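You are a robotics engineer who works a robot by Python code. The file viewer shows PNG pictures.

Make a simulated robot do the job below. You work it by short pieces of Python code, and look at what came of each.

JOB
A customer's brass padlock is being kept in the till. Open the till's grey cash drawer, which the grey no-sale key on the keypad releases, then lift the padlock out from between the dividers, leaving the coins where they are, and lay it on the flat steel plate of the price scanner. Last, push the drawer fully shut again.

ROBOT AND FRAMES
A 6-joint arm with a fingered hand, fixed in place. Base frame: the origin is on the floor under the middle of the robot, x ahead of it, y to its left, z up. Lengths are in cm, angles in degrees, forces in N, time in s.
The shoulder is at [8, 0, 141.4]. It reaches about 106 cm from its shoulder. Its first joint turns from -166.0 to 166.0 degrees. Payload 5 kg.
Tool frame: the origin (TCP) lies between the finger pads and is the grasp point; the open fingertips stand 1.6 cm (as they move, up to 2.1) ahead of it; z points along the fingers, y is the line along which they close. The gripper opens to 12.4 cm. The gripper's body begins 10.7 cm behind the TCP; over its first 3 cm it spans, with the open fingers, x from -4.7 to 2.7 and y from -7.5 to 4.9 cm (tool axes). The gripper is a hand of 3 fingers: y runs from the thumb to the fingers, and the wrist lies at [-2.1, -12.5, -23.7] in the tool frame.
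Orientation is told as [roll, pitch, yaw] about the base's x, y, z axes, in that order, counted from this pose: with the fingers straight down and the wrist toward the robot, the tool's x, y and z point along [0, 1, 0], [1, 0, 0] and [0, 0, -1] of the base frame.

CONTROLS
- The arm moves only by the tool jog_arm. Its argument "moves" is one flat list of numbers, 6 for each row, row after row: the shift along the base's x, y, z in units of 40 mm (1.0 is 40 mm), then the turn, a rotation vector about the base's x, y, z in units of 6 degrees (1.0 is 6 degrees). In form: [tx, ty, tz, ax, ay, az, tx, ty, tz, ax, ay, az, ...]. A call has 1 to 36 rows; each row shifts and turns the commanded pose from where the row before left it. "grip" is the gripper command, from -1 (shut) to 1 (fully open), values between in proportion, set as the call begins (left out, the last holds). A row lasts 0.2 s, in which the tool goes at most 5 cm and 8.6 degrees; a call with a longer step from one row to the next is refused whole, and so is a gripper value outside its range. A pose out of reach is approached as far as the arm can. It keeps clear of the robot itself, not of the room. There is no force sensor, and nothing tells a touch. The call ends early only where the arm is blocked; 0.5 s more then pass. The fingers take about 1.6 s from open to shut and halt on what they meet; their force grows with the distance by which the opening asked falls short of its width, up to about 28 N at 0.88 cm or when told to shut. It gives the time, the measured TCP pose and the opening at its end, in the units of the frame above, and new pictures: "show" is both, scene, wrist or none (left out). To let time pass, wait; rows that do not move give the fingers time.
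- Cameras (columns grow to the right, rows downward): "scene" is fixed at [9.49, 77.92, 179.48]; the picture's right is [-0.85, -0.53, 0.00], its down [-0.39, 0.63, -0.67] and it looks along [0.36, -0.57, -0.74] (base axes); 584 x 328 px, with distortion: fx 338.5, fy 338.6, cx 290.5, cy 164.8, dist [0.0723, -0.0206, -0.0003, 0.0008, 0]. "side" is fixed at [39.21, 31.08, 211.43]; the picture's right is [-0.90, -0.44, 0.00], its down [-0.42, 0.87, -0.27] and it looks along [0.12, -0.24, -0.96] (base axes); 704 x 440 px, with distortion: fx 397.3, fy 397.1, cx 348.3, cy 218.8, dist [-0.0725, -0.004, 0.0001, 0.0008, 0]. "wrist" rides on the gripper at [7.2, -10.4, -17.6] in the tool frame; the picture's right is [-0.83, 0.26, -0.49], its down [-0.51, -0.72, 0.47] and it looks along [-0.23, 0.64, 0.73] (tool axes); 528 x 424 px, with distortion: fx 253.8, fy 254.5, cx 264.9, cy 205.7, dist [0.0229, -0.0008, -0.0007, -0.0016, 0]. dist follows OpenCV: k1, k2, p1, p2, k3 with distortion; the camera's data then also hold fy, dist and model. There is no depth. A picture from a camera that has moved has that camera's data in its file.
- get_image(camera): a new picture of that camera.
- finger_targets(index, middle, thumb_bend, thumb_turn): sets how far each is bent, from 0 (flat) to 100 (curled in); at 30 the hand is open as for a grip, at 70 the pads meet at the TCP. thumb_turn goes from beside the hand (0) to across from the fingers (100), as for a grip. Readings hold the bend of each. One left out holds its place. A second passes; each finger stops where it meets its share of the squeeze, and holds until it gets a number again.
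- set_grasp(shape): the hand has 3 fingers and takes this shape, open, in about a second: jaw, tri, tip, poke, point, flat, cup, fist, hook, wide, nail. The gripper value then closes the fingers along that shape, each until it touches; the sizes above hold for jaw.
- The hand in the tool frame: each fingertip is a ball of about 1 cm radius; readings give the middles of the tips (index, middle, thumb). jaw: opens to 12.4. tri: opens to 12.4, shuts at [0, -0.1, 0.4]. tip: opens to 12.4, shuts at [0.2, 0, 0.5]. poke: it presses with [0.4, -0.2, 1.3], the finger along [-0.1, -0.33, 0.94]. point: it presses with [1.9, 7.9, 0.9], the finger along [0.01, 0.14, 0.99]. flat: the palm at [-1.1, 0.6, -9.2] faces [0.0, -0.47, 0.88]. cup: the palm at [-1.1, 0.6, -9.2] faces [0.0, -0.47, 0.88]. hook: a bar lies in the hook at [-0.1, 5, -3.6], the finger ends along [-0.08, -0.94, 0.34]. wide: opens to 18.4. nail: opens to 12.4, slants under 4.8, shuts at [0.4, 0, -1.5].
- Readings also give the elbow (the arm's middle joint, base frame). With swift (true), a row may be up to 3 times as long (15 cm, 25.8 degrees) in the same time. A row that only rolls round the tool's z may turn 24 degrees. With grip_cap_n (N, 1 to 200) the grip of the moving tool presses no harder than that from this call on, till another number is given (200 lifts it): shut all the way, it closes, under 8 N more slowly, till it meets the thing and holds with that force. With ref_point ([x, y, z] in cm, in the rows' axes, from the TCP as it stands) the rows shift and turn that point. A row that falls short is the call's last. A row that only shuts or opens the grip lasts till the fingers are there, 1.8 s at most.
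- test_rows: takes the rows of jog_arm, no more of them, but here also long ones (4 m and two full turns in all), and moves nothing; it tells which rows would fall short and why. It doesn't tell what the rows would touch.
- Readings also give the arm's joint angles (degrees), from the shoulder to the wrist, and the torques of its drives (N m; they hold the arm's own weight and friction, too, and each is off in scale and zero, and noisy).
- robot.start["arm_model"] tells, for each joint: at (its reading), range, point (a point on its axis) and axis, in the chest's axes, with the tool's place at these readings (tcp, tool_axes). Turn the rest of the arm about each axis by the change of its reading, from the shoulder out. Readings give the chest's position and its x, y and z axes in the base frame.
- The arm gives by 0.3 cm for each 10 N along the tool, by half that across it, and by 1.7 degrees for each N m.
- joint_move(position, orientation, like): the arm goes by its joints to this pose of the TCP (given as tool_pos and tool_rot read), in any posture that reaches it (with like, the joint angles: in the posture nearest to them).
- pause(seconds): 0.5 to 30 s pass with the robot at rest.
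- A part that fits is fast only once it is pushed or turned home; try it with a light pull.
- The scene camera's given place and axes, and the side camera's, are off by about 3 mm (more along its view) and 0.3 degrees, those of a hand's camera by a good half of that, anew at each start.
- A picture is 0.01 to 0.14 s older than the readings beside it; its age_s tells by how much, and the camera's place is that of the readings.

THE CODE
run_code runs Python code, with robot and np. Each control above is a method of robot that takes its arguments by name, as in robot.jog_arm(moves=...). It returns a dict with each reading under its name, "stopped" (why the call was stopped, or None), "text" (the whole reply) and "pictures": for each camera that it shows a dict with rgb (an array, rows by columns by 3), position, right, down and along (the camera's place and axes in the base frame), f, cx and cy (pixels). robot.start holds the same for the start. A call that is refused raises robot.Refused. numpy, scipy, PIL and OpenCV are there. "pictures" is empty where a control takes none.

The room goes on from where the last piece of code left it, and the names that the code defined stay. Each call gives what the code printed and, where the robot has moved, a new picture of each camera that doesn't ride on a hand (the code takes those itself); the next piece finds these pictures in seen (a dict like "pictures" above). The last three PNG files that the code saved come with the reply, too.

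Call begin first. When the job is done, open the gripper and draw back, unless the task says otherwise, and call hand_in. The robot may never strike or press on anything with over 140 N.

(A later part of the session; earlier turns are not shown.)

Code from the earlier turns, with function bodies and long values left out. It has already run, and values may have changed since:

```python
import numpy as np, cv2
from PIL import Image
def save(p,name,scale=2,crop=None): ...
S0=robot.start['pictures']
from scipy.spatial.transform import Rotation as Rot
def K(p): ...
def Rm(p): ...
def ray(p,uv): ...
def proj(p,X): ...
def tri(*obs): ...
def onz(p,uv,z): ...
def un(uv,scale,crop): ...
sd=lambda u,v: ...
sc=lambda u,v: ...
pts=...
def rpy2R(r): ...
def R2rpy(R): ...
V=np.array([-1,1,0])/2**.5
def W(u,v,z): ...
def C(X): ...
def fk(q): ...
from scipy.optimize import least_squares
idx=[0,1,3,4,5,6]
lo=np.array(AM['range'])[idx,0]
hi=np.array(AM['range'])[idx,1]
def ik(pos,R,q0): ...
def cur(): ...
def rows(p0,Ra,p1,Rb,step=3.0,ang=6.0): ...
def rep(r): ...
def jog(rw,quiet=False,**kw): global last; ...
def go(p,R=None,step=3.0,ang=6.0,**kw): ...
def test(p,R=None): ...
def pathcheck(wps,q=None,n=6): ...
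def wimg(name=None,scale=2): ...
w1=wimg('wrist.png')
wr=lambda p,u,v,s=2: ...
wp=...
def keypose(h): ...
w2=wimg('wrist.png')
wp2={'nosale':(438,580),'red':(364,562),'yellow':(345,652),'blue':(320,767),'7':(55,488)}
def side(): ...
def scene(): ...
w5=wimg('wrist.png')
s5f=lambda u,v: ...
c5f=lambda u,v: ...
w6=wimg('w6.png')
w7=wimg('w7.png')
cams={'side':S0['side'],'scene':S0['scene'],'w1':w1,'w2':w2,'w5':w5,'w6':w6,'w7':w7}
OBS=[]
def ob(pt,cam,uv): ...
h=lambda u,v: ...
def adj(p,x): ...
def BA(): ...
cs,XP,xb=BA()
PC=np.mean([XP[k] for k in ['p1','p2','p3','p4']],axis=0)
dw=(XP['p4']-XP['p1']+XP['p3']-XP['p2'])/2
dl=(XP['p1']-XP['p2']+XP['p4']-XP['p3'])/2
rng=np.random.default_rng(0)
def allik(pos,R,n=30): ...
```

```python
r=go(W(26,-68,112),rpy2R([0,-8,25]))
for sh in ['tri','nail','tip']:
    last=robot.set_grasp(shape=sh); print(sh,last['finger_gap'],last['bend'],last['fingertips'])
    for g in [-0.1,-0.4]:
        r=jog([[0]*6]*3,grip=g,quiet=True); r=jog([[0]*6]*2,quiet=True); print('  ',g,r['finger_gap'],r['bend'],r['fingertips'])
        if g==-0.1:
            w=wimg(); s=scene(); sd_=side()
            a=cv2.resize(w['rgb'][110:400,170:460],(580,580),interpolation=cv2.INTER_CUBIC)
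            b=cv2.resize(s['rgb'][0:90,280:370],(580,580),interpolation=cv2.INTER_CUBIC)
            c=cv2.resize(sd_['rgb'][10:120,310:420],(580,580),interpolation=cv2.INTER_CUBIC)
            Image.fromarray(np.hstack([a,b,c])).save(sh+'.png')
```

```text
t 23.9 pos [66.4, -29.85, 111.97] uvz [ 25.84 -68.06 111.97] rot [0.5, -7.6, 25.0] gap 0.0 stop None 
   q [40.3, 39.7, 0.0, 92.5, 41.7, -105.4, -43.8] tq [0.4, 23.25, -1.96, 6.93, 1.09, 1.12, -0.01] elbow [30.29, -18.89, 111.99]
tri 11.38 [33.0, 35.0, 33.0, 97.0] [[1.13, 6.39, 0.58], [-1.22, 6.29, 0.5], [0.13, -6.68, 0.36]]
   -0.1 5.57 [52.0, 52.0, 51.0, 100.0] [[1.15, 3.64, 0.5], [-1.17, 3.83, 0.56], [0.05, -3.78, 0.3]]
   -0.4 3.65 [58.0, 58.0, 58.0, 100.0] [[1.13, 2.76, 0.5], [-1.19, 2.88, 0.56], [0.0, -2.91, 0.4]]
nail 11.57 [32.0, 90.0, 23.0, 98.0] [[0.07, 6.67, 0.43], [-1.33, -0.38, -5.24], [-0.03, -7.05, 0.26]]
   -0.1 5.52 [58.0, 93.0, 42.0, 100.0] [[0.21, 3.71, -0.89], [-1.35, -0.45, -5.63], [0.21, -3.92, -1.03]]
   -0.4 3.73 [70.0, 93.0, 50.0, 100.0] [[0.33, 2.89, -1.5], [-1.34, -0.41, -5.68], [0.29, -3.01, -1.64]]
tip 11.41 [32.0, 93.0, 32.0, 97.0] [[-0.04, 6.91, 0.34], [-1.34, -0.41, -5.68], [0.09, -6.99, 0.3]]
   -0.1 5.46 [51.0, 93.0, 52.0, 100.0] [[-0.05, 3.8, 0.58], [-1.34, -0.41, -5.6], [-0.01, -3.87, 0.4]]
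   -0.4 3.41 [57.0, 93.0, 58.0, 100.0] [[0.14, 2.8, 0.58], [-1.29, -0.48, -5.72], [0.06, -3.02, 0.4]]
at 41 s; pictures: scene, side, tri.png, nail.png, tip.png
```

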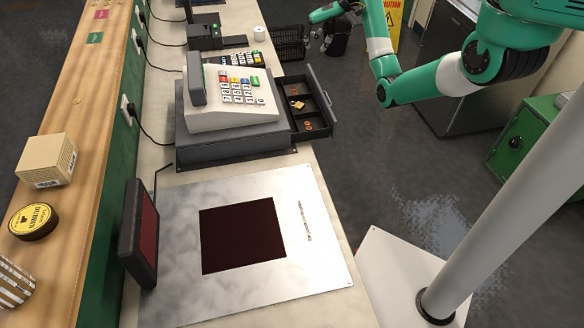

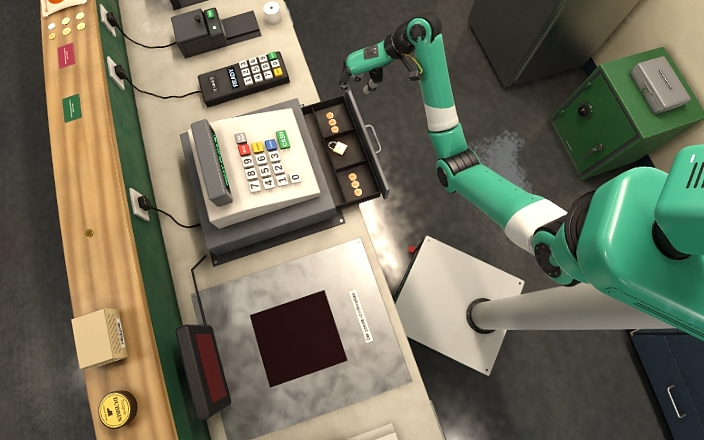

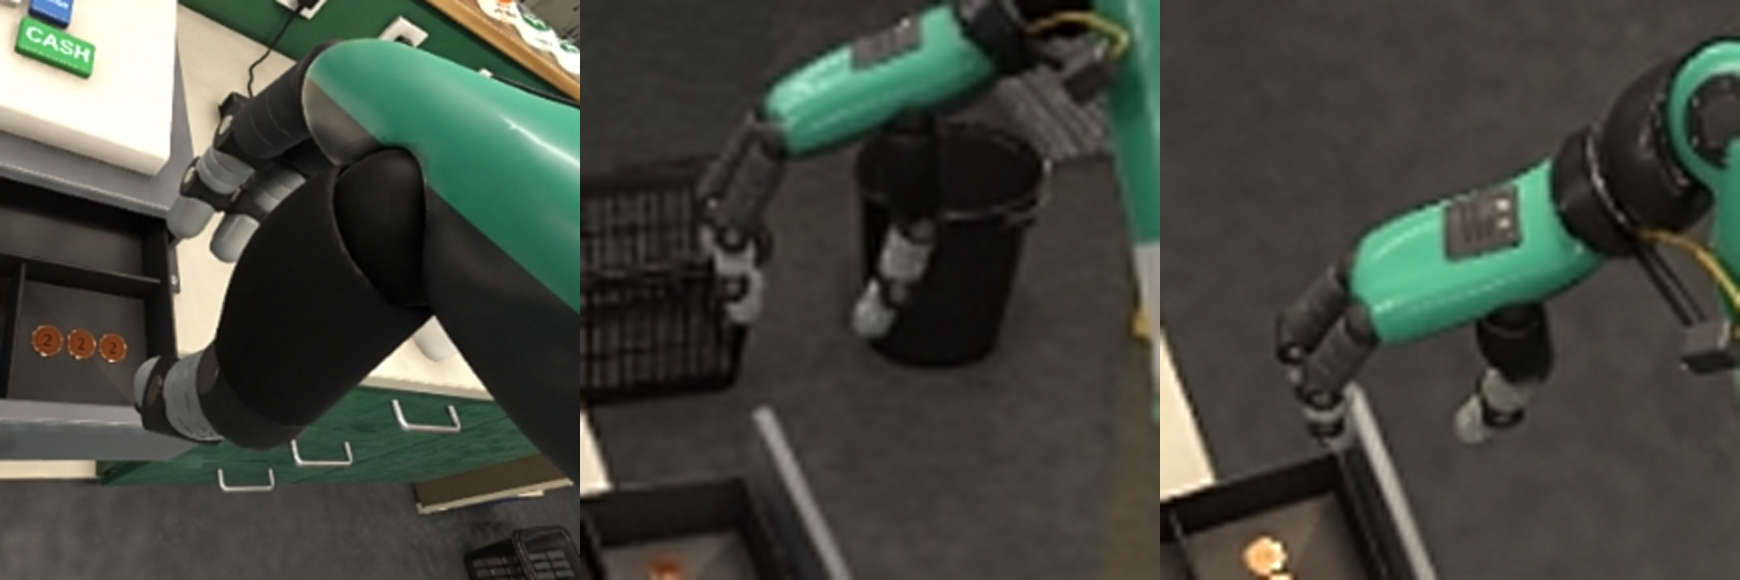

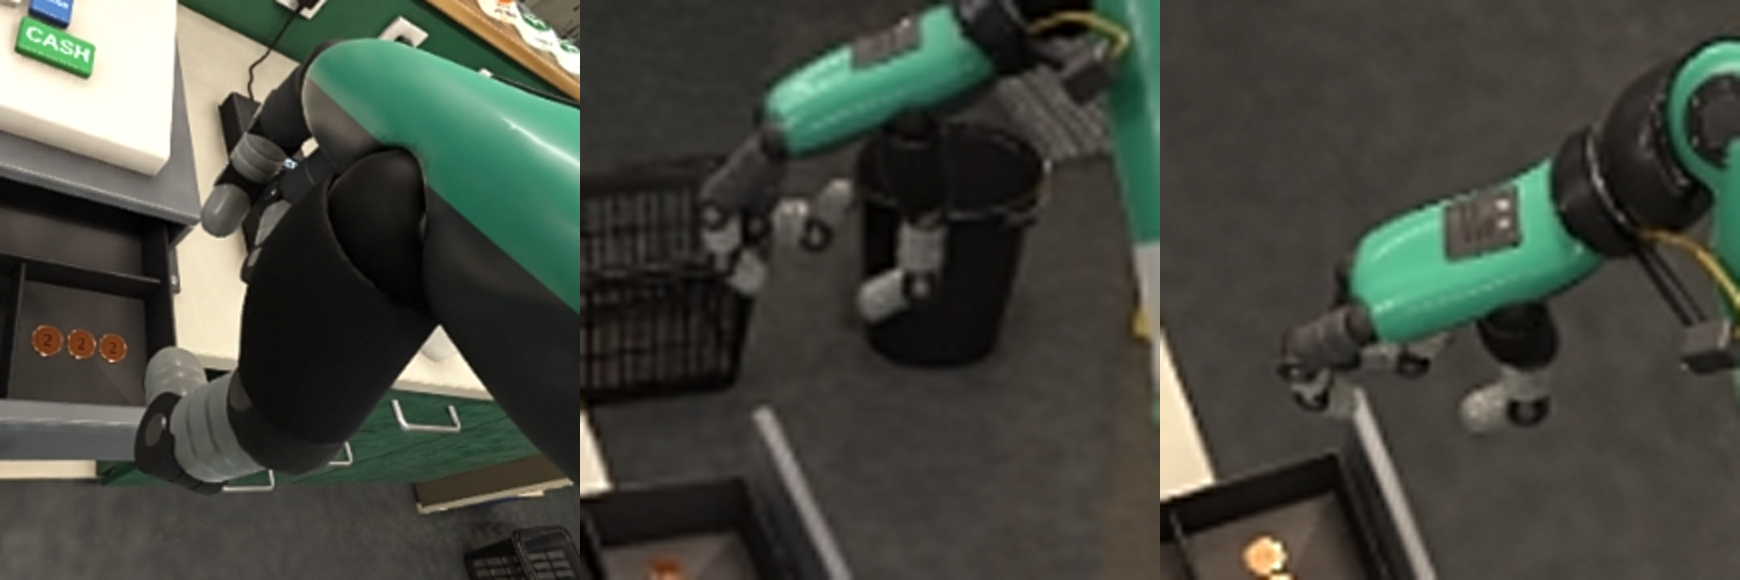

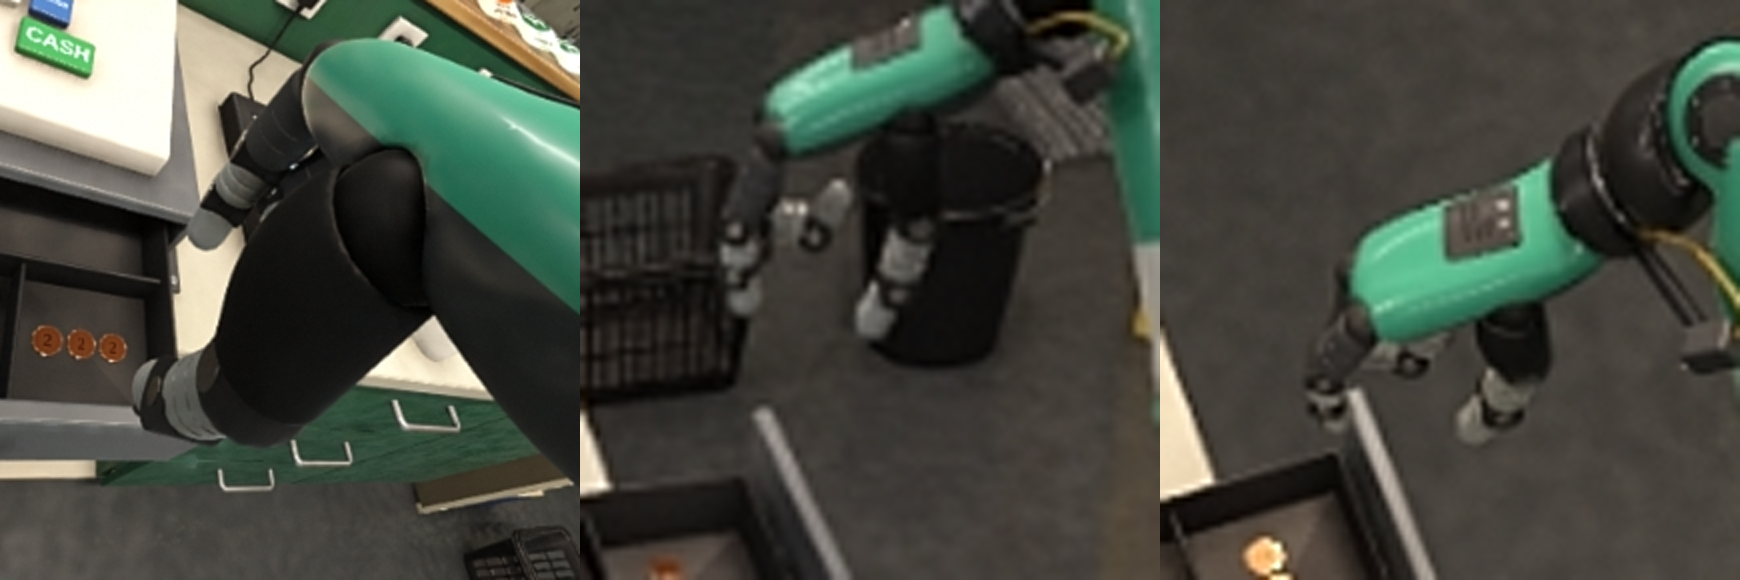

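```python
def Rg(th,ph=0,yaw=89): return Rot.from_euler('z',yaw-90,degrees=True).as_matrix()@Rot.from_euler('yx',[-th,ph],degrees=True).as_matrix()@rpy2R([0,0,90])
for th in [0,5,10,15,20]:
  for ph in [0,-8]:
    q=np.array([28,45,0,50,35,-111,-109.])
    out=[]
    for dz in [0,4,8,12,16]:
        q,e=ik(PC+[0,0,dz],Rg(th,ph),q); out.append((int(q[5]),round(e,1)))
    print(th,ph,out,q.round(0))
```

```text
0 0 [(-110, np.float64(0.0)), (-114, np.float64(0.2)), (-114, np.float64(2.4)), (-114, np.float64(4.5)), (-114, np.float64(6.1))] [  27.   65.    0.   33.   37. -115. -105.]
0 -8 [(-110, np.float64(0.0)), (-114, np.float64(0.3)), (-114, np.float64(2.7)), (-114, np.float64(4.9)), (-114, np.float64(6.8))] [  25.   59.    0.   46.   31. -115. -101.]
5 0 [(-109, np.float64(0.0)), (-114, np.float64(0.0)), (-114, np.float64(1.9)), (-114, np.float64(4.0)), (-114, np.float64(6.0))] [  28.   49.    0.   64.   43. -115.  -98.]
5 -8 [(-109, np.float64(0.0)), (-114, np.float64(0.0)), (-114, np.float64(2.1)), (-114, np.float64(4.3)), (-114, np.float64(6.4))] [  26.   47.    0.   69.   35. -115.  -98.]
10 0 [(-108, np.float64(0.0)), (-112, np.float64(0.0)), (-114, np.float64(1.0)), (-114, np.float64(3.0)), (-114, np.float64(5.0))] [  29.   44.    0.   74.   46. -115.  -98.]
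10 -8 [(-108, np.float64(0.0)), (-112, np.float64(0.0)), (-114, np.float64(1.2)), (-114, np.float64(3.4)), (-114, np.float64(5.4))] [  27.   42.    0.   79.   37. -115.  -99.]
15 0 [(-106, np.float64(0.0)), (-111, np.float64(0.0)), (-114, np.float64(0.0)), (-114, np.float64(1.9)), (-114, np.float64(3.7))] [  30.   41.    0.   81.   47. -115.  -99.]
15 -8 [(-106, np.float64(0.0)), (-111, np.float64(0.0)), (-114, np.float64(0.1)), (-114, np.float64(2.2)), (-114, np.float64(4.2))] [  27.   39.    0.   85.   39. -115. -101.]
20 0 [(-104, np.float64(0.0)), (-108, np.float64(0.0)), (-112, np.float64(0.0)), (-114, np.float64(0.5)), (-114, np.float64(2.3))] [  31.   38.    0.   86.   49. -115. -100.]
20 -8 [(-104, np.float64(0.0)), (-108, np.float64(0.0)), (-112, np.float64(0.0)), (-114, np.float64(0.9)), (-114, np.float64(2.9))] [  28.   37.    0.   90.   41. -115. -102.]
at 41 s; pictures: none, as the robot has not moved
```

```python
r=jog([[0]*6]*3,grip=-0.17,quiet=True); r=jog([[0]*6]*2); print(r['fingertips'])
GP=PC+np.array([0.15,0,0]); 
RG=Rg(14,0,89)
def gpose(ztip,R=RG,off=np.zeros(3)):
    ft=np.array(last['fingertips']); mid=(ft[0]+ft[2])/2
    return np.array([GP[0],GP[1],ztip])+off-R@mid
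wpA=(gpose(105,Rg(16,0,55)),Rg(16,0,55)); wpB=(gpose(101,Rg(16,0,70)),Rg(16,0,70)); wpC=(gpose(97.5),RG)
pathcheck([wpA,wpB,wpC],n=3)
```

```text
t 47.1 pos [66.4, -29.87, 111.95] uvz [ 25.83 -68.07 111.95] rot [0.4, -7.7, 25.0] gap 4.55 stop None 
   q [40.3, 39.7, 0.0, 92.7, 41.6, -105.3, -43.9] tq [0.62, 23.48, -2.11, 6.78, 1.21, 1.04, 0.03] elbow [30.54, -19.24, 111.94]
[[-0.06, 3.53, 0.64], [-1.32, -0.38, -5.59], [-0.04, -3.65, 0.38]]
 q [  37.   37.    0.   95.   41. -106.  -53.] err 0.0 elbow [ 10. -33. 111.] wrist [ 14. -63. 132.]
 q [  33.   34.    0.   97.   39. -106.  -62.] err 0.0 elbow [ 11. -32. 109.] wrist [ 17. -61. 131.]
 q [  29.   31.    0.   99.   37. -107.  -71.] err 0.0 elbow [ 12. -30. 108.] wrist [ 21. -59. 129.]
--
 q [  30.   32.    0.   96.   39. -107.  -76.] err 0.0 elbow [ 12. -30. 108.] wrist [ 21. -60. 128.]
 q [  30.   32.    0.   93.   41. -108.  -81.] err 0.0 elbow [ 12. -30. 108.] wrist [ 21. -61. 126.]
 q [  30.   32.    0.   90.   42. -109.  -87.] err 0.0 elbow [ 12. -30. 109.] wrist [ 21. -63. 125.]
--
 q [  30.   34.    0.   85.   43. -111.  -93.] err 0.0 elbow [ 12. -31. 109.] wrist [ 21. -64. 124.]
 q [  30.   36.    0.   80.   43. -113.  -99.] err 0.0 elbow [ 13. -32. 110.] wrist [ 21. -66. 123.]
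 q [  30.   38.    0.   75.   43. -114. -106.] err 0.0 elbow [ 13. -33. 111.] wrist [ 22. -67. 122.]
--
at 47 s; pictures: scene, side
```

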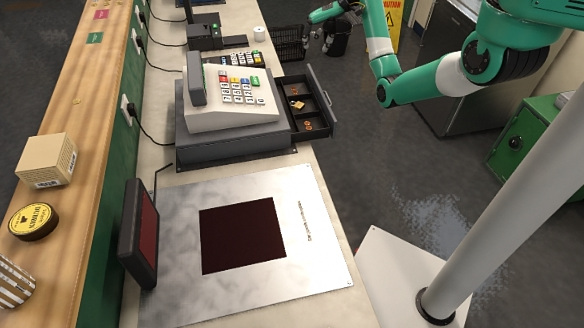

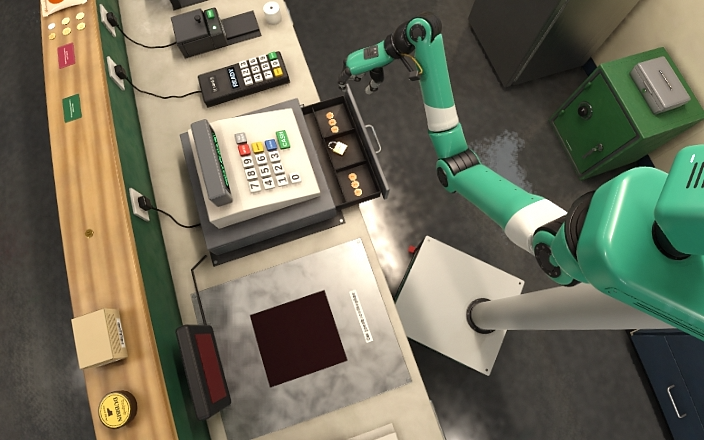

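```python
r=go(*wpA); r=go(*wpB,step=1.5,ang=5); r=go(*wpC,step=1.2,ang=5); r=jog([[0]*6]*3)
print(r['fingertips'])
def tips():
    p,R=cur(); return p+np.array(last['fingertips'])@R.T
print(C(tips()))
w8=wimg('wrist.png'); s8=side(); c8=scene()
save(s8,'side.png',8,(290,70,410,190)); save(c8,'scene.png',9,(260,20,360,130))
```

```text
t 48.8 pos [67.43, -19.38, 105.5] uvz [ 33.98 -61.38 105.5 ] rot [-16.6, -0.1, 55.0] gap 4.55 stop None 
   q [29.2, 31.0, 0.0, 99.5, 37.1, -106.1, -71.3] tq [1.08, 19.85, -2.2, 6.85, 1.14, 0.75, 0.0] elbow [29.69, -12.04, 107.81]
t 50.0 pos [67.18, -19.4, 101.46] uvz [ 33.79 -61.22 101.46] rot [-15.7, -0.3, 70.0] gap 4.55 stop None 
   q [30.5, 32.3, 0.0, 90.0, 42.1, -108.8, -86.8] tq [0.52, 21.02, -2.03, 7.51, 1.17, 0.52, 0.09] elbow [29.92, -12.78, 108.27]
t 51.3 pos [67.4, -19.62, 97.92] uvz [ 33.79 -61.53  97.92] rot [-14.0, 0.0, 89.0] gap 4.55 stop None 
   q [30.1, 37.8, 0.0, 74.8, 42.9, -114.4, -106.1] tq [0.34, 23.18, -2.13, 7.2, 1.26, -0.19, 0.09] elbow [32.68, -14.46, 110.87]
t 51.9 pos [67.38, -19.62, 97.92] uvz [ 33.77 -61.52  97.92] rot [-13.9, 0.0, 88.9] gap 4.55 stop None 
   q [30.1, 37.8, 0.0, 74.9, 42.9, -114.4, -106.0] tq [0.62, 22.75, -2.05, 7.44, 1.25, -0.07, 0.06] elbow [32.68, -14.46, 110.87]
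[[-0.06, 3.53, 0.64], [-1.32, -0.38, -5.59], [-0.04, -3.65, 0.38]]
[[ 36.46 -59.22  97.31]
 [ 33.45 -61.74 103.66]
 [ 31.23 -64.14  97.56]]
at 52 s; pictures: scene, side, wrist.png, side.png, scene.png
```

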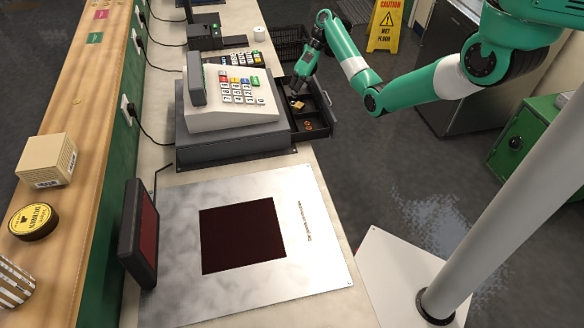

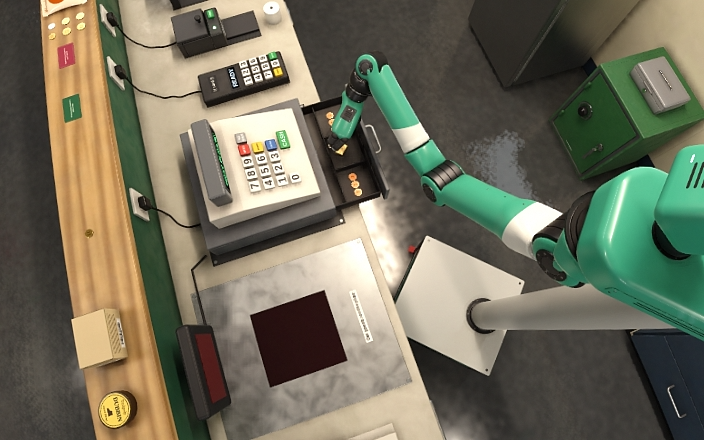

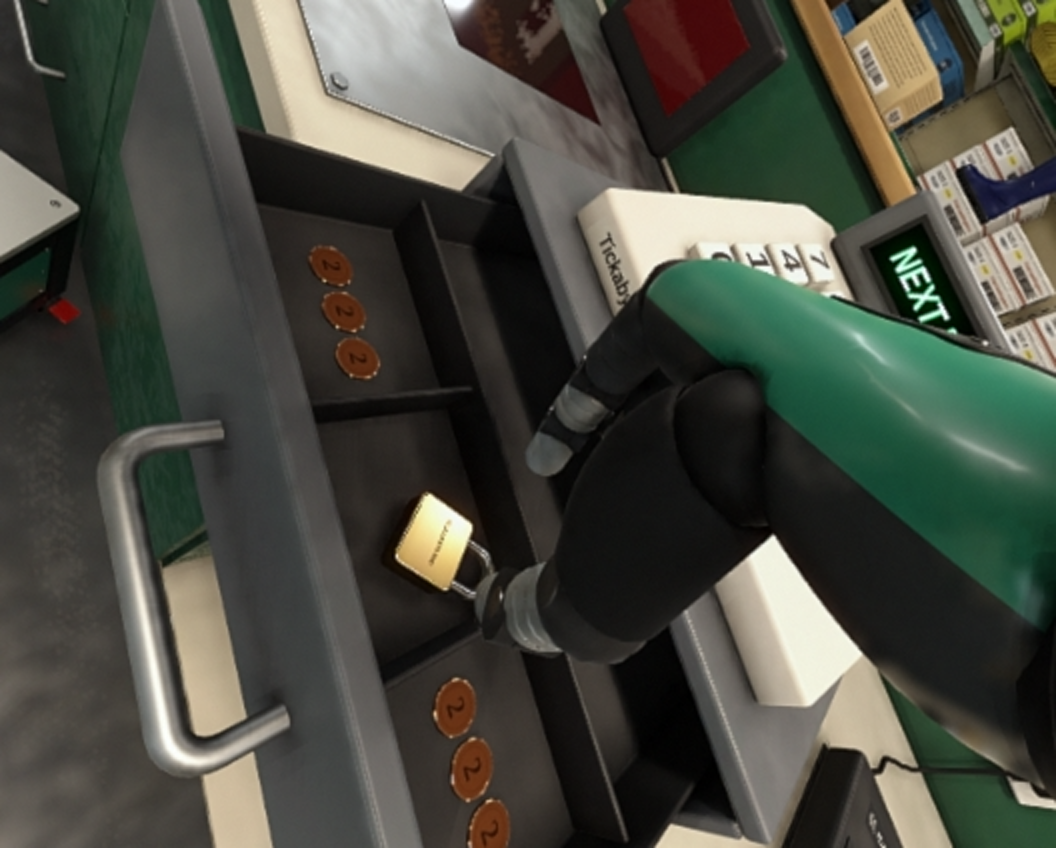

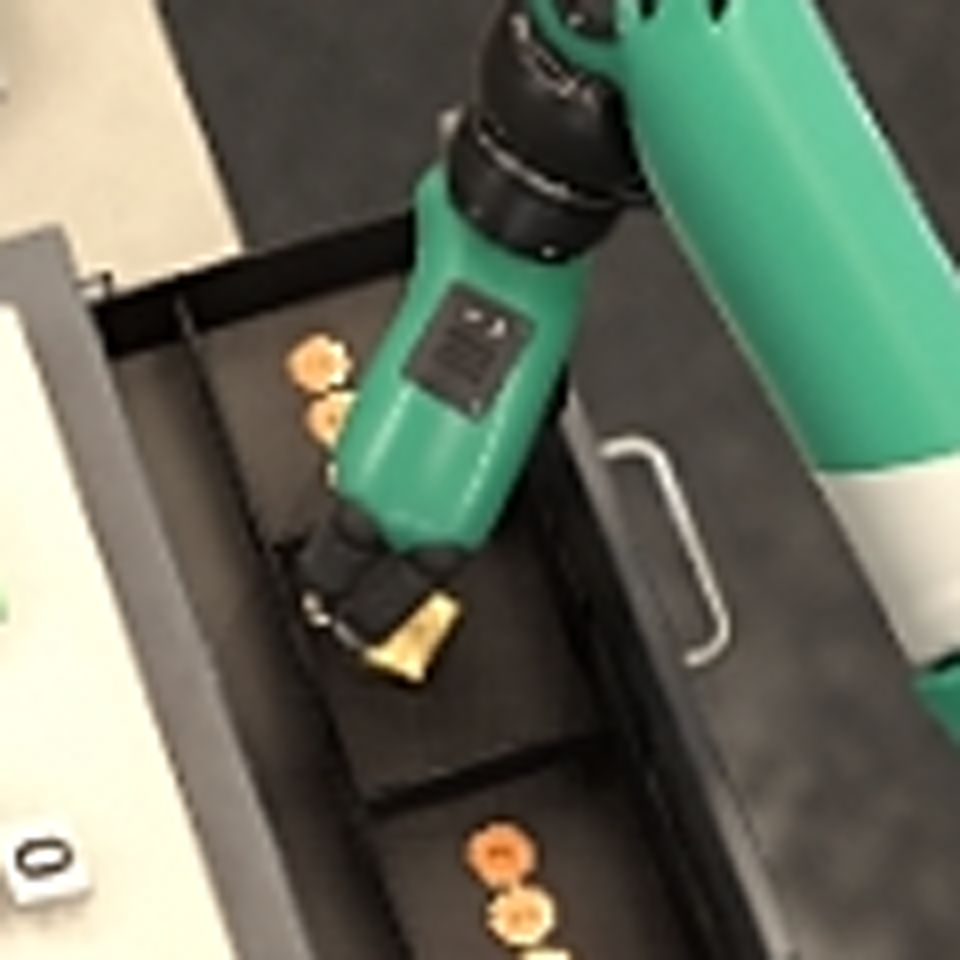

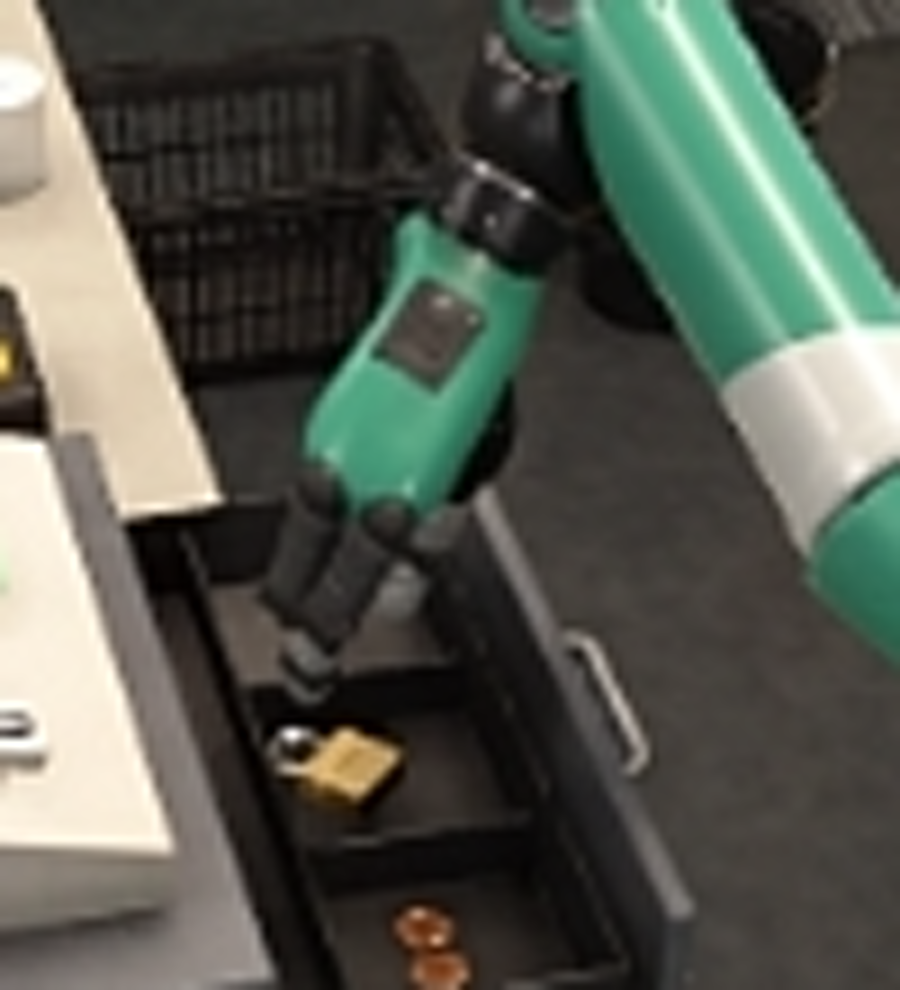

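```python
save(w8,'a.png',6,(165,185,335,345))
cams['w8']=w8
for k,uv in {'c6':(331,265),'c5':(344,312),'c4':(358,358),'c3':(455,707),'c2':(472,768),'plate screw':(339,80),'p3':(426,490),'p4':(475,525),'p1':(446,593),'p2':(393,558),'dLb':(471,390)}.items(): ob(k,'w8',h(*uv))
cs,XP,xb=BA()
for k in XP: print(k,C(XP[k]))
print((proj(cs['w8'],tips())+.5)*2)
p,R=cur()
for nm,uv in {'thumb tip':(497,597),'dip':(495,610),'mid':(530,608),'j2':(570,608),'out1':(487,640),'out2':(535,656),'out3':(590,662),'out4':(640,652),'out5':(720,590),'base':(720,440),'idx tip':(548,453),'idx dip':(565,428),'idx pip':(600,385),'idx mcp':(665,305)}.items():
    o,d=ray(cs['w8'],h(*uv)); ot=R.T@(o-p); dt=R.T@d
    print(nm,[(ot+dt*(x-ot[0])/dt[0]).round(1) for x in (0,1)])
```

```text
rms px 0.27203345052234984
[[ 0.    0.02 -0.15  0.07 -0.03  0.09]
 [-0.09  0.02  0.73  0.33  0.04  0.12]
 [ 0.04  0.11  0.06  0.06  0.    0.04]]
0 [ 50.56 -51.04 103.64]
7 [ 62.3  -51.07 106.45]
blue [ 54.31 -62.99 104.69]
c1 [ 32.83 -74.89  89.9 ]
c2 [ 32.85 -72.1   89.68]
c3 [ 32.9  -69.33  89.55]
c4 [ 32.84 -50.86  89.7 ]
c5 [ 32.86 -48.06  89.61]
c6 [ 32.82 -45.25  89.71]
cash [ 50.6  -63.97 103.54]
dLb [ 37.6  -54.06  92.32]
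dLf [ 27.1  -54.11  92.79]
dRb [ 37.63 -66.14  92.26]
dRf [ 27.12 -66.15  92.48]
nosale [ 62.3  -67.1  106.37]
p1 [ 33.38 -64.07  90.81]
p2 [ 30.85 -61.53  91.15]
p3 [ 33.74 -58.84  90.92]
p4 [ 36.18 -61.32  90.94]
plate screw [ 38.02 -29.84  88.67]
red [ 62.25 -63.05 106.42]
screw BL [ 82.69 -38.11  88.71]
screw FL [ 40.97 -38.23  88.91]
yellow [ 58.33 -63.08 105.43]
[[547.70415155 455.00298886]
 [644.47263146 487.48963958]
 [505.29514146 598.44884006]]
thumb tip [array([ 0. , -3.5,  1.1]), array([ 1. , -4.5, -1.5])]
dip [array([ 0. , -4. ,  0.9]), array([ 1. , -5. , -1.7])]
mid [array([ 0. , -4.5, -2.1]), array([ 1. , -5.4, -4.2])]
j2 [array([ 0. , -5.1, -4.7]), array([ 1. , -5.8, -6.5])]
out1 [array([ 0. , -5.2,  0.7]), array([ 1. , -5.9, -1.8])]
out2 [array([ 0. , -6.2, -3.3]), array([ 1. , -6.8, -5.3])]
out3 [array([ 0. , -6.7, -6.3]), array([ 1. , -7.3, -7.8])]
out4 [array([-0. , -6.7, -8.2]), array([ 1. , -7.2, -9.4])]
out5 [array([  0. ,  -5.8, -10.4]), array([  1. ,  -6.5, -11.4])]
base [array([  0. ,  -1.8, -10.3]), array([  1. ,  -3. , -11.3])]
idx tip [array([0. , 3.5, 0.5]), array([ 1. ,  1.5, -2. ])]
idx dip [array([-0. ,  4.4, -0.7]), array([ 1. ,  2.3, -3. ])]
idx pip [array([ 0. ,  5.5, -3.1]), array([ 1. ,  3.3, -5.1])]
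idx mcp [array([ 0. ,  7.4, -7. ]), array([ 1. ,  4.9, -8.5])]
at 52 s; pictures: a.png
```

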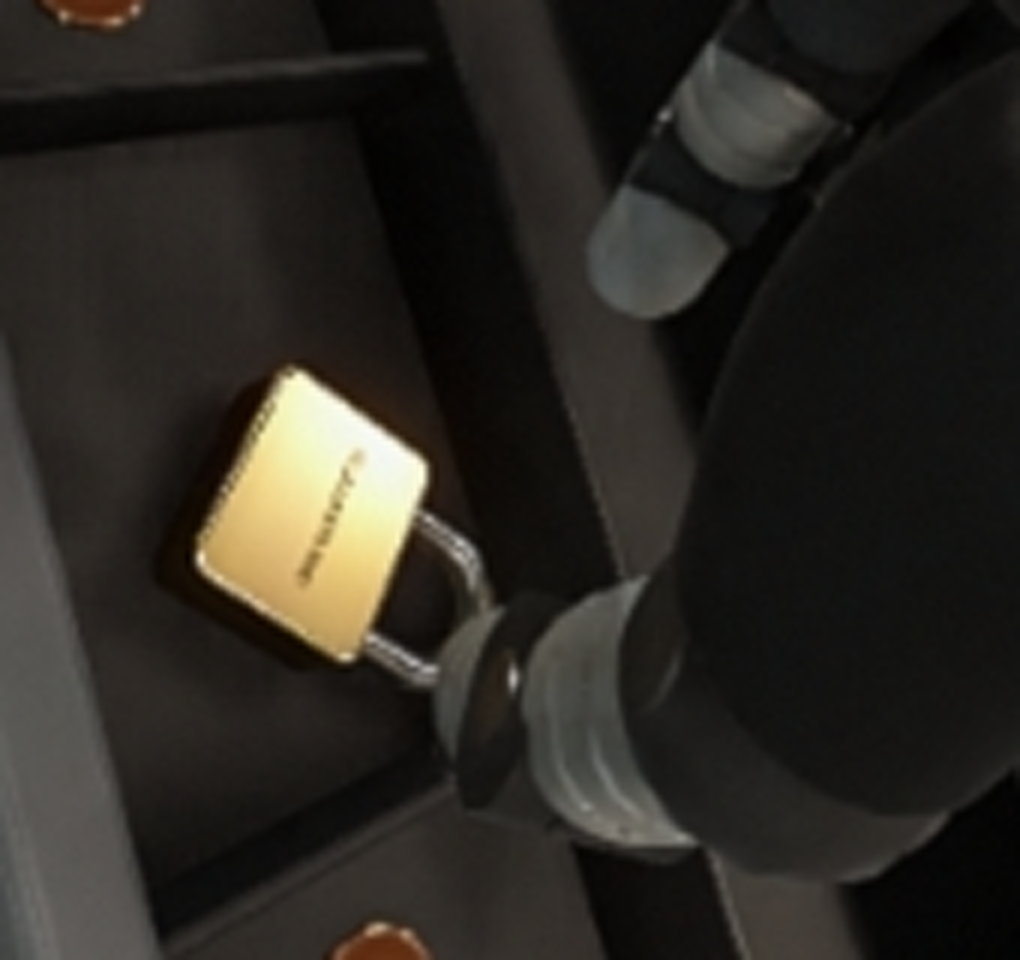

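```python
PC=np.mean([XP[k] for k in ['p1','p2','p3','p4']],axis=0); GP=PC+np.array([0.15,0,0]); print(C(GP))
RG=Rg(11.5,1,89)
r=go(gpose(94.5,RG),RG,step=0.8,ang=1.5); print(C(tips()))
r=go(gpose(92.6,RG),RG,step=0.5); r=jog([[0]*6]*2); print(C(tips()))
def wadj(p): return adj(p,xb[12:18])
def look(extra=[]):
    w=wimg(); wa=wadj(w)
    crop=(170,170,330,350); sc_=5
    im=cv2.resize(w['rgb'][crop[1]:crop[3],crop[0]:crop[2]],None,fx=sc_,fy=sc_,interpolation=cv2.INTER_CUBIC)
    im=(255*(im/255.)**0.65).astype(np.uint8)
    T=tips()
    for X,col in [(XP[k],(255,0,0)) for k in ['p1','p2','p3','p4']]+[(T[0],(0,255,0)),(T[2],(0,255,0))]+extra:
        uv=(proj(wa,[X])[0]-crop[:2]+.5)*sc_; cv2.circle(im,(int(uv[0]),int(uv[1])),4,col,-1)
    Image.fromarray(im).save('wrist.png')
    s=scene(); d=side()
    b=cv2.resize(s['rgb'][55:135,265:345],(720,720),interpolation=cv2.INTER_CUBIC); c=cv2.resize(d['rgb'][95:185,300:390],(720,720),interpolation=cv2.INTER_CUBIC)
    Image.fromarray((255*(np.hstack([b,c])/255.)**0.65).astype(np.uint8)).save('fixed.png')
    return w
w9=look()
```

```text
[ 33.64 -61.55  90.96]
t 53.0 pos [66.97, -19.73, 94.85] uvz [ 33.4  -61.31  94.85] rot [-11.7, -0.5, 89.0] gap 4.55 stop None 
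   q [30.1, 37.9, 0.0, 69.9, 41.5, -112.8, -108.0] tq [0.63, 23.67, -2.18, 7.74, 1.3, -0.27, 0.05] elbow [32.74, -14.64, 111.06]
[[ 36.08 -58.99  94.27]
 [ 33.2  -61.72 100.59]
 [ 30.86 -63.92  94.45]]
t 54.1 pos [67.09, -19.8, 93.11] uvz [ 33.44 -61.44  93.11] rot [-11.4, -1.0, 89.0] gap 4.55 stop None 
   q [30.1, 37.8, 0.0, 67.2, 41.1, -110.9, -109.6] tq [0.57, 23.16, -2.23, 7.84, 1.29, -0.26, 0.0] elbow [32.73, -14.28, 111.18]
t 54.6 pos [67.09, -19.8, 93.15] uvz [ 33.44 -61.44  93.15] rot [-11.3, -1.0, 89.0] gap 4.55 stop None 
   q [30.1, 37.7, 0.0, 67.3, 41.1, -110.9, -109.6] tq [0.76, 23.1, -2.09, 7.79, 1.28, -0.3, 0.03] elbow [32.73, -14.28, 111.18]
[[ 36.11 -59.11  92.6 ]
 [ 33.23 -61.92  98.88]
 [ 30.9  -64.05  92.72]]
at 55 s; pictures: scene, side, wrist.png, fixed.png
```

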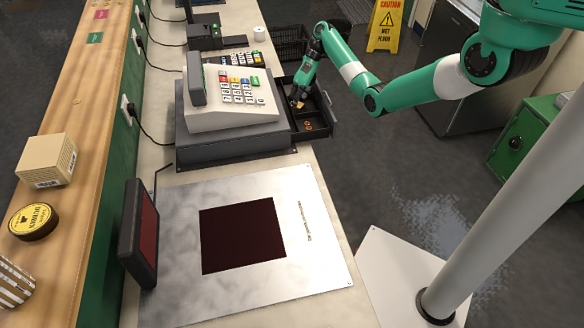

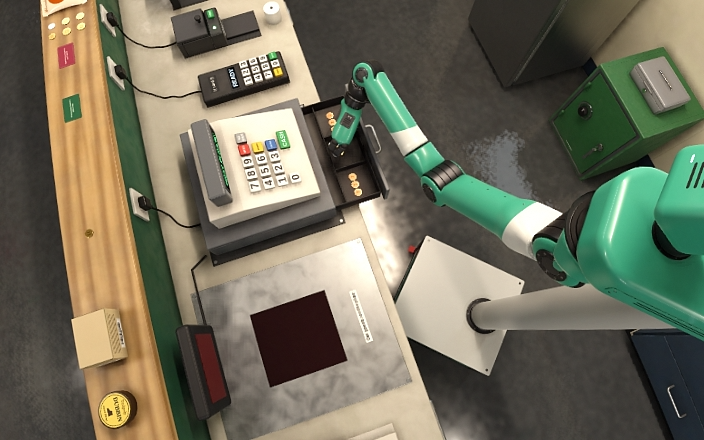

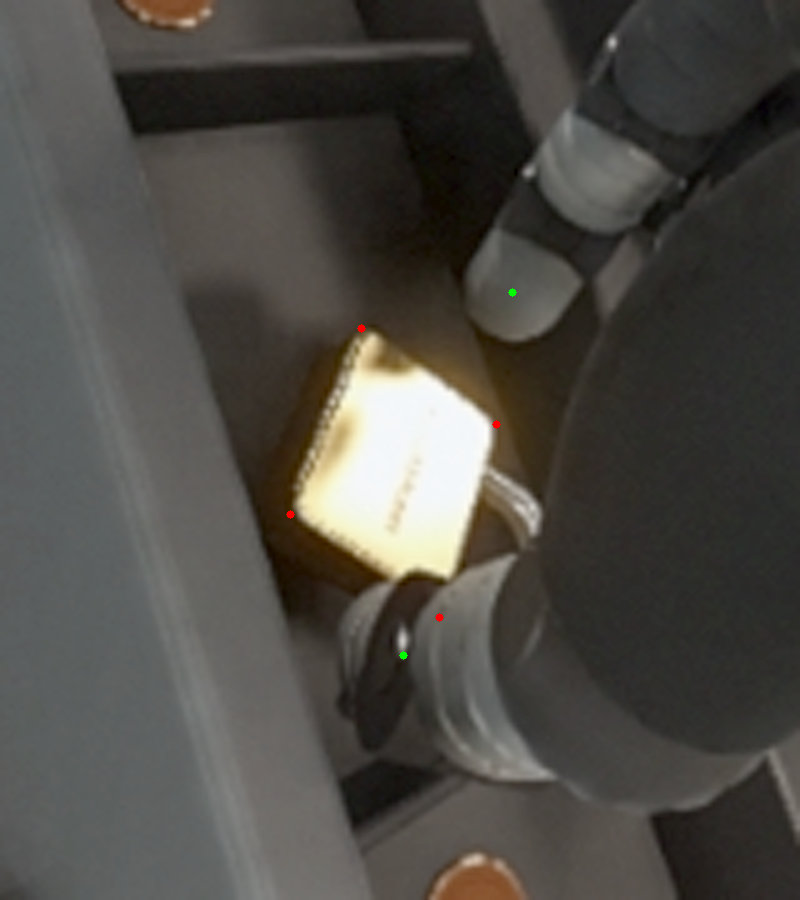

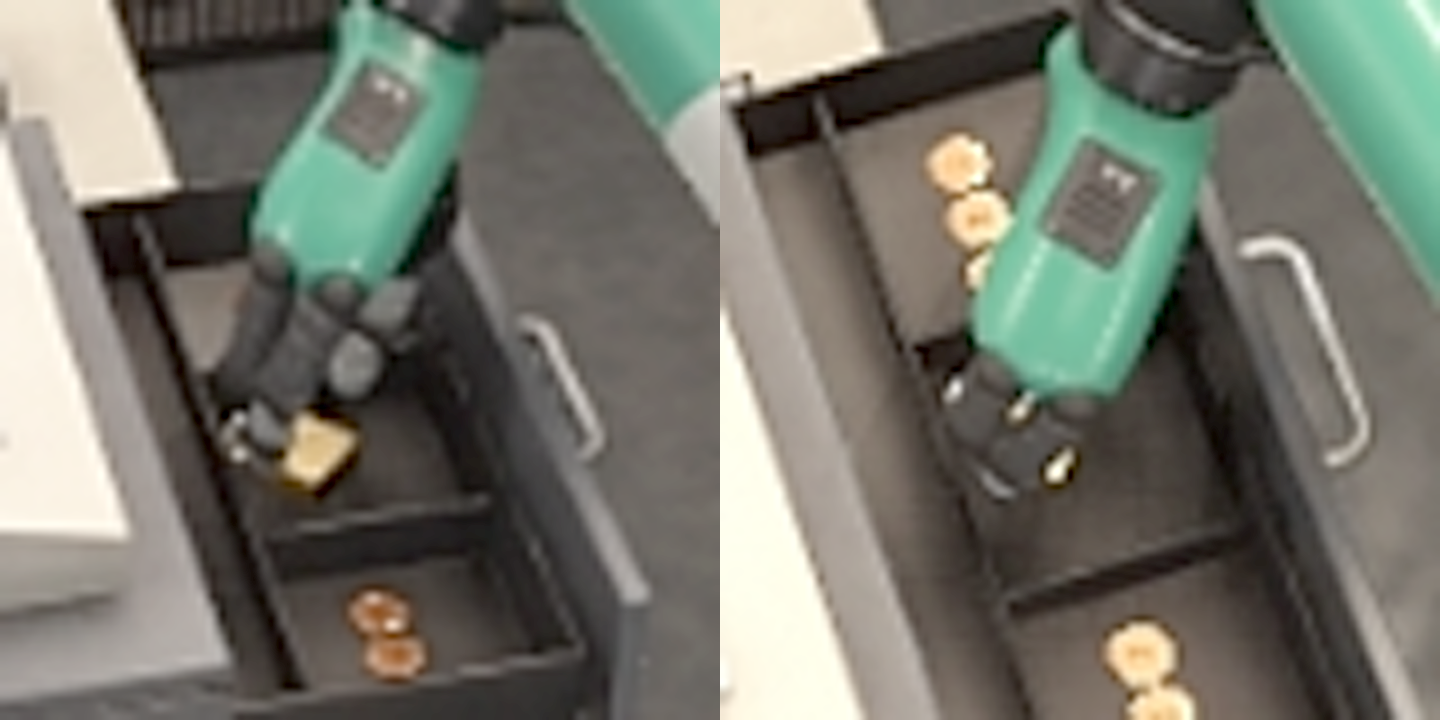

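```python
def shift(d,n=1,**kw):
    d=np.array(d,float); return jog([list(np.r_[d/n/4,0,0,0])]*n+[[0]*6],**kw)
def st(r): print('z',r['tool_pos'][2],'tips',C(tips())[[0,2]].tolist(),'rot',r['tool_rot'],'tq',r['joint torques'],r['bend'],r['stopped'])
r=shift(W(0.1,0,-1.0),3,quiet=True); st(r)
r=shift(W(0,0,-0.5),2,quiet=True); st(r)
r=shift(W(0,0,-0.4),2,quiet=True); st(r)
w10=look()
```

```text
z 92.24 tips [[36.31, -59.23, 91.7], [31.1, -64.17, 91.8]] rot [-11.3, -1.2, 89.0] tq [0.65, 23.33, -2.1, 7.88, 1.3, -0.27, 0.01] [52.0, 93.0, 55.0, 100.0] None
z 91.71 tips [[36.35, -59.25, 91.17], [31.13, -64.19, 91.27]] rot [-11.3, -1.2, 89.0] tq [0.64, 22.97, -2.11, 7.85, 1.29, -0.3, -0.02] [52.0, 93.0, 55.0, 100.0] None
z 91.28 tips [[36.37, -59.1, 90.74], [31.15, -64.04, 90.84]] rot [-11.3, -1.2, 89.0] tq [0.76, 22.9, -2.11, 7.72, 1.28, -0.31, 0.01] [52.0, 93.0, 55.0, 100.0] None
at 57 s; pictures: scene, side, wrist.png, fixed.png
```

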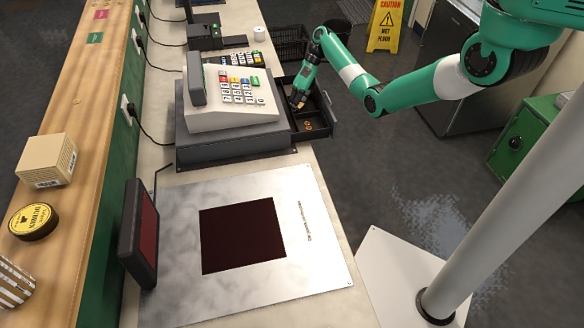

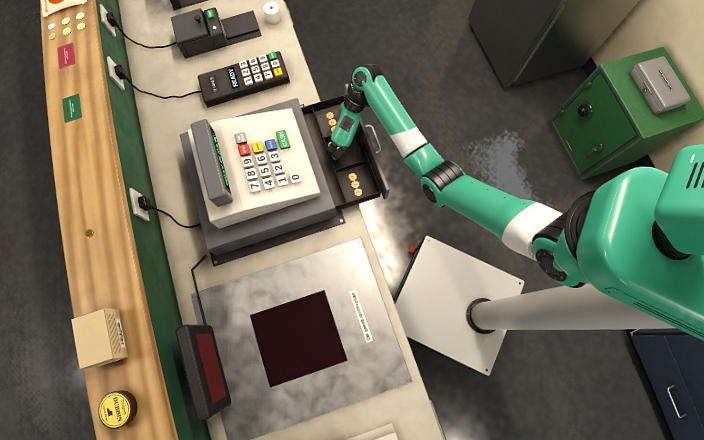

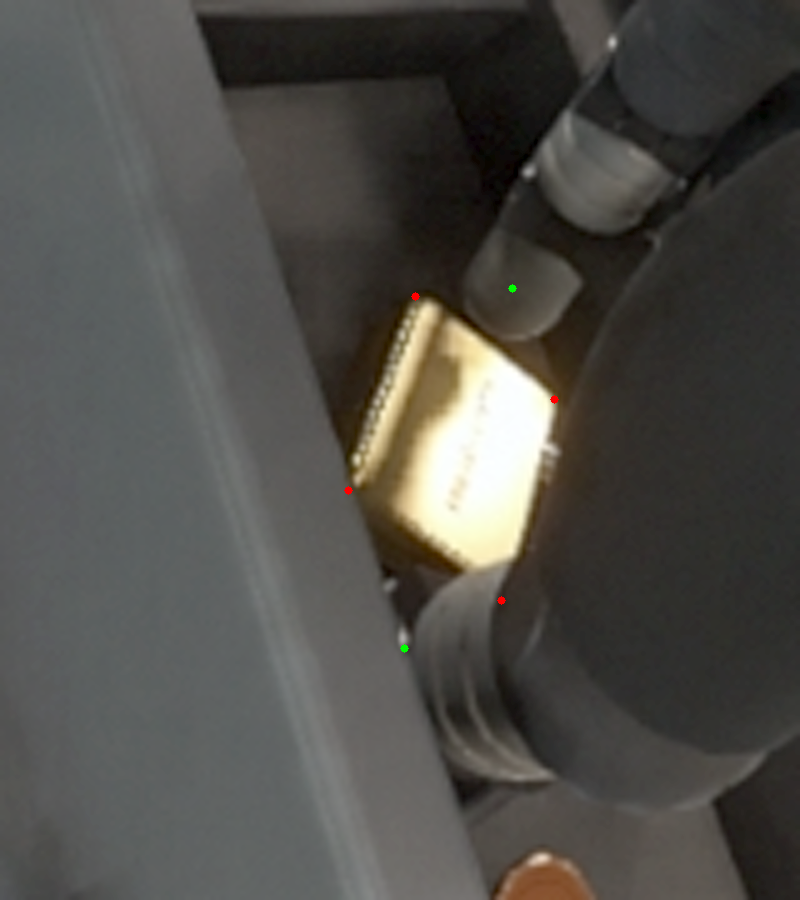

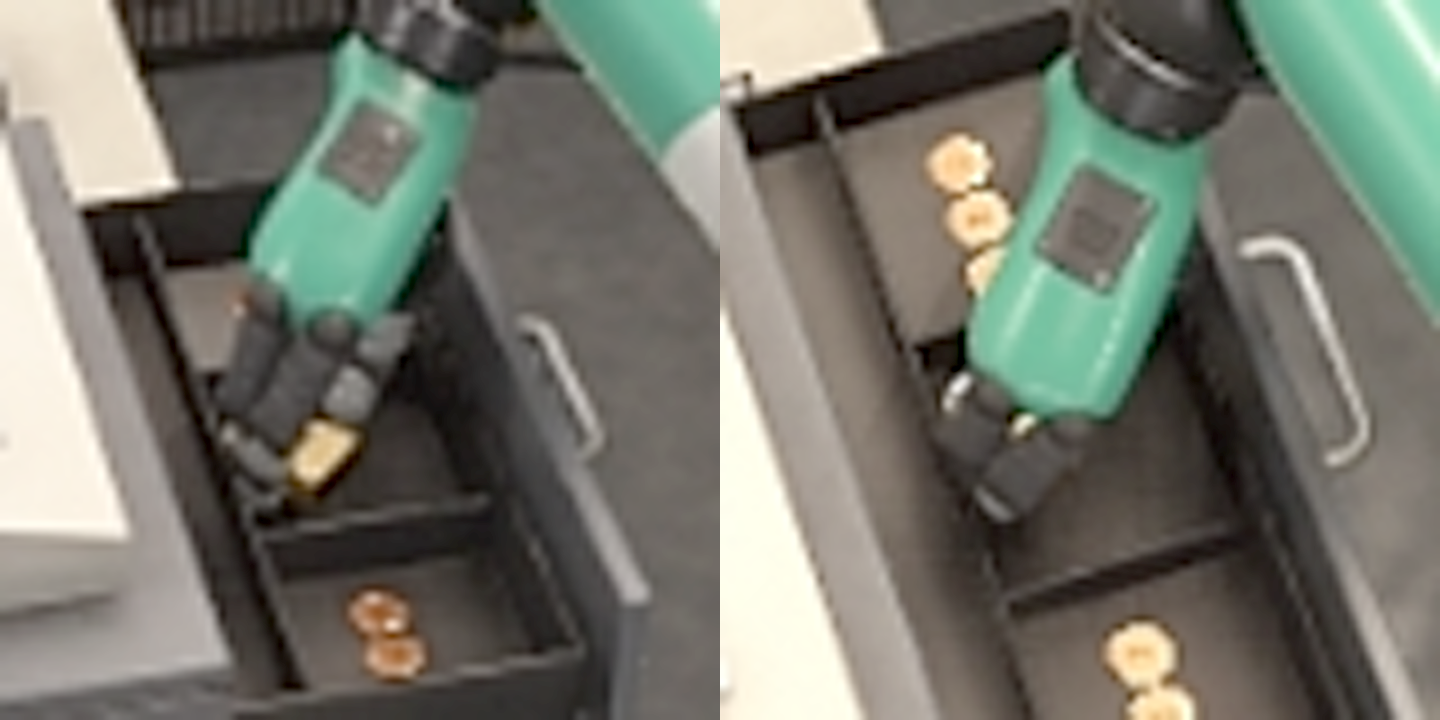

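```python
base=np.array(last['joint torques'])
for i in range(5):
    r=shift(W(0,0,-0.15),1,quiet=True); st(r)
    t=np.array(r['joint torques'])
    if t[1]<base[1]-1.2 or t[3]<base[3]-0.7: print('touch'); break
w11=look()
```

```text
z 91.19 tips [[36.34, -59.13, 90.64], [31.12, -64.07, 90.76]] rot [-11.3, -1.0, 89.0] tq [0.64, 23.27, -2.25, 7.65, 1.3, -0.27, 0.01] [52.0, 93.0, 55.0, 100.0] None
z 91.16 tips [[36.3, -59.12, 90.69], [31.06, -64.03, 90.72]] rot [-11.3, -0.9, 89.0] tq [0.57, 21.68, -2.1, 7.12, 1.03, -0.31, 0.04] [53.0, 93.0, 54.0, 100.0] None
touch
at 58 s; pictures: scene, side, wrist.png, fixed.png
```

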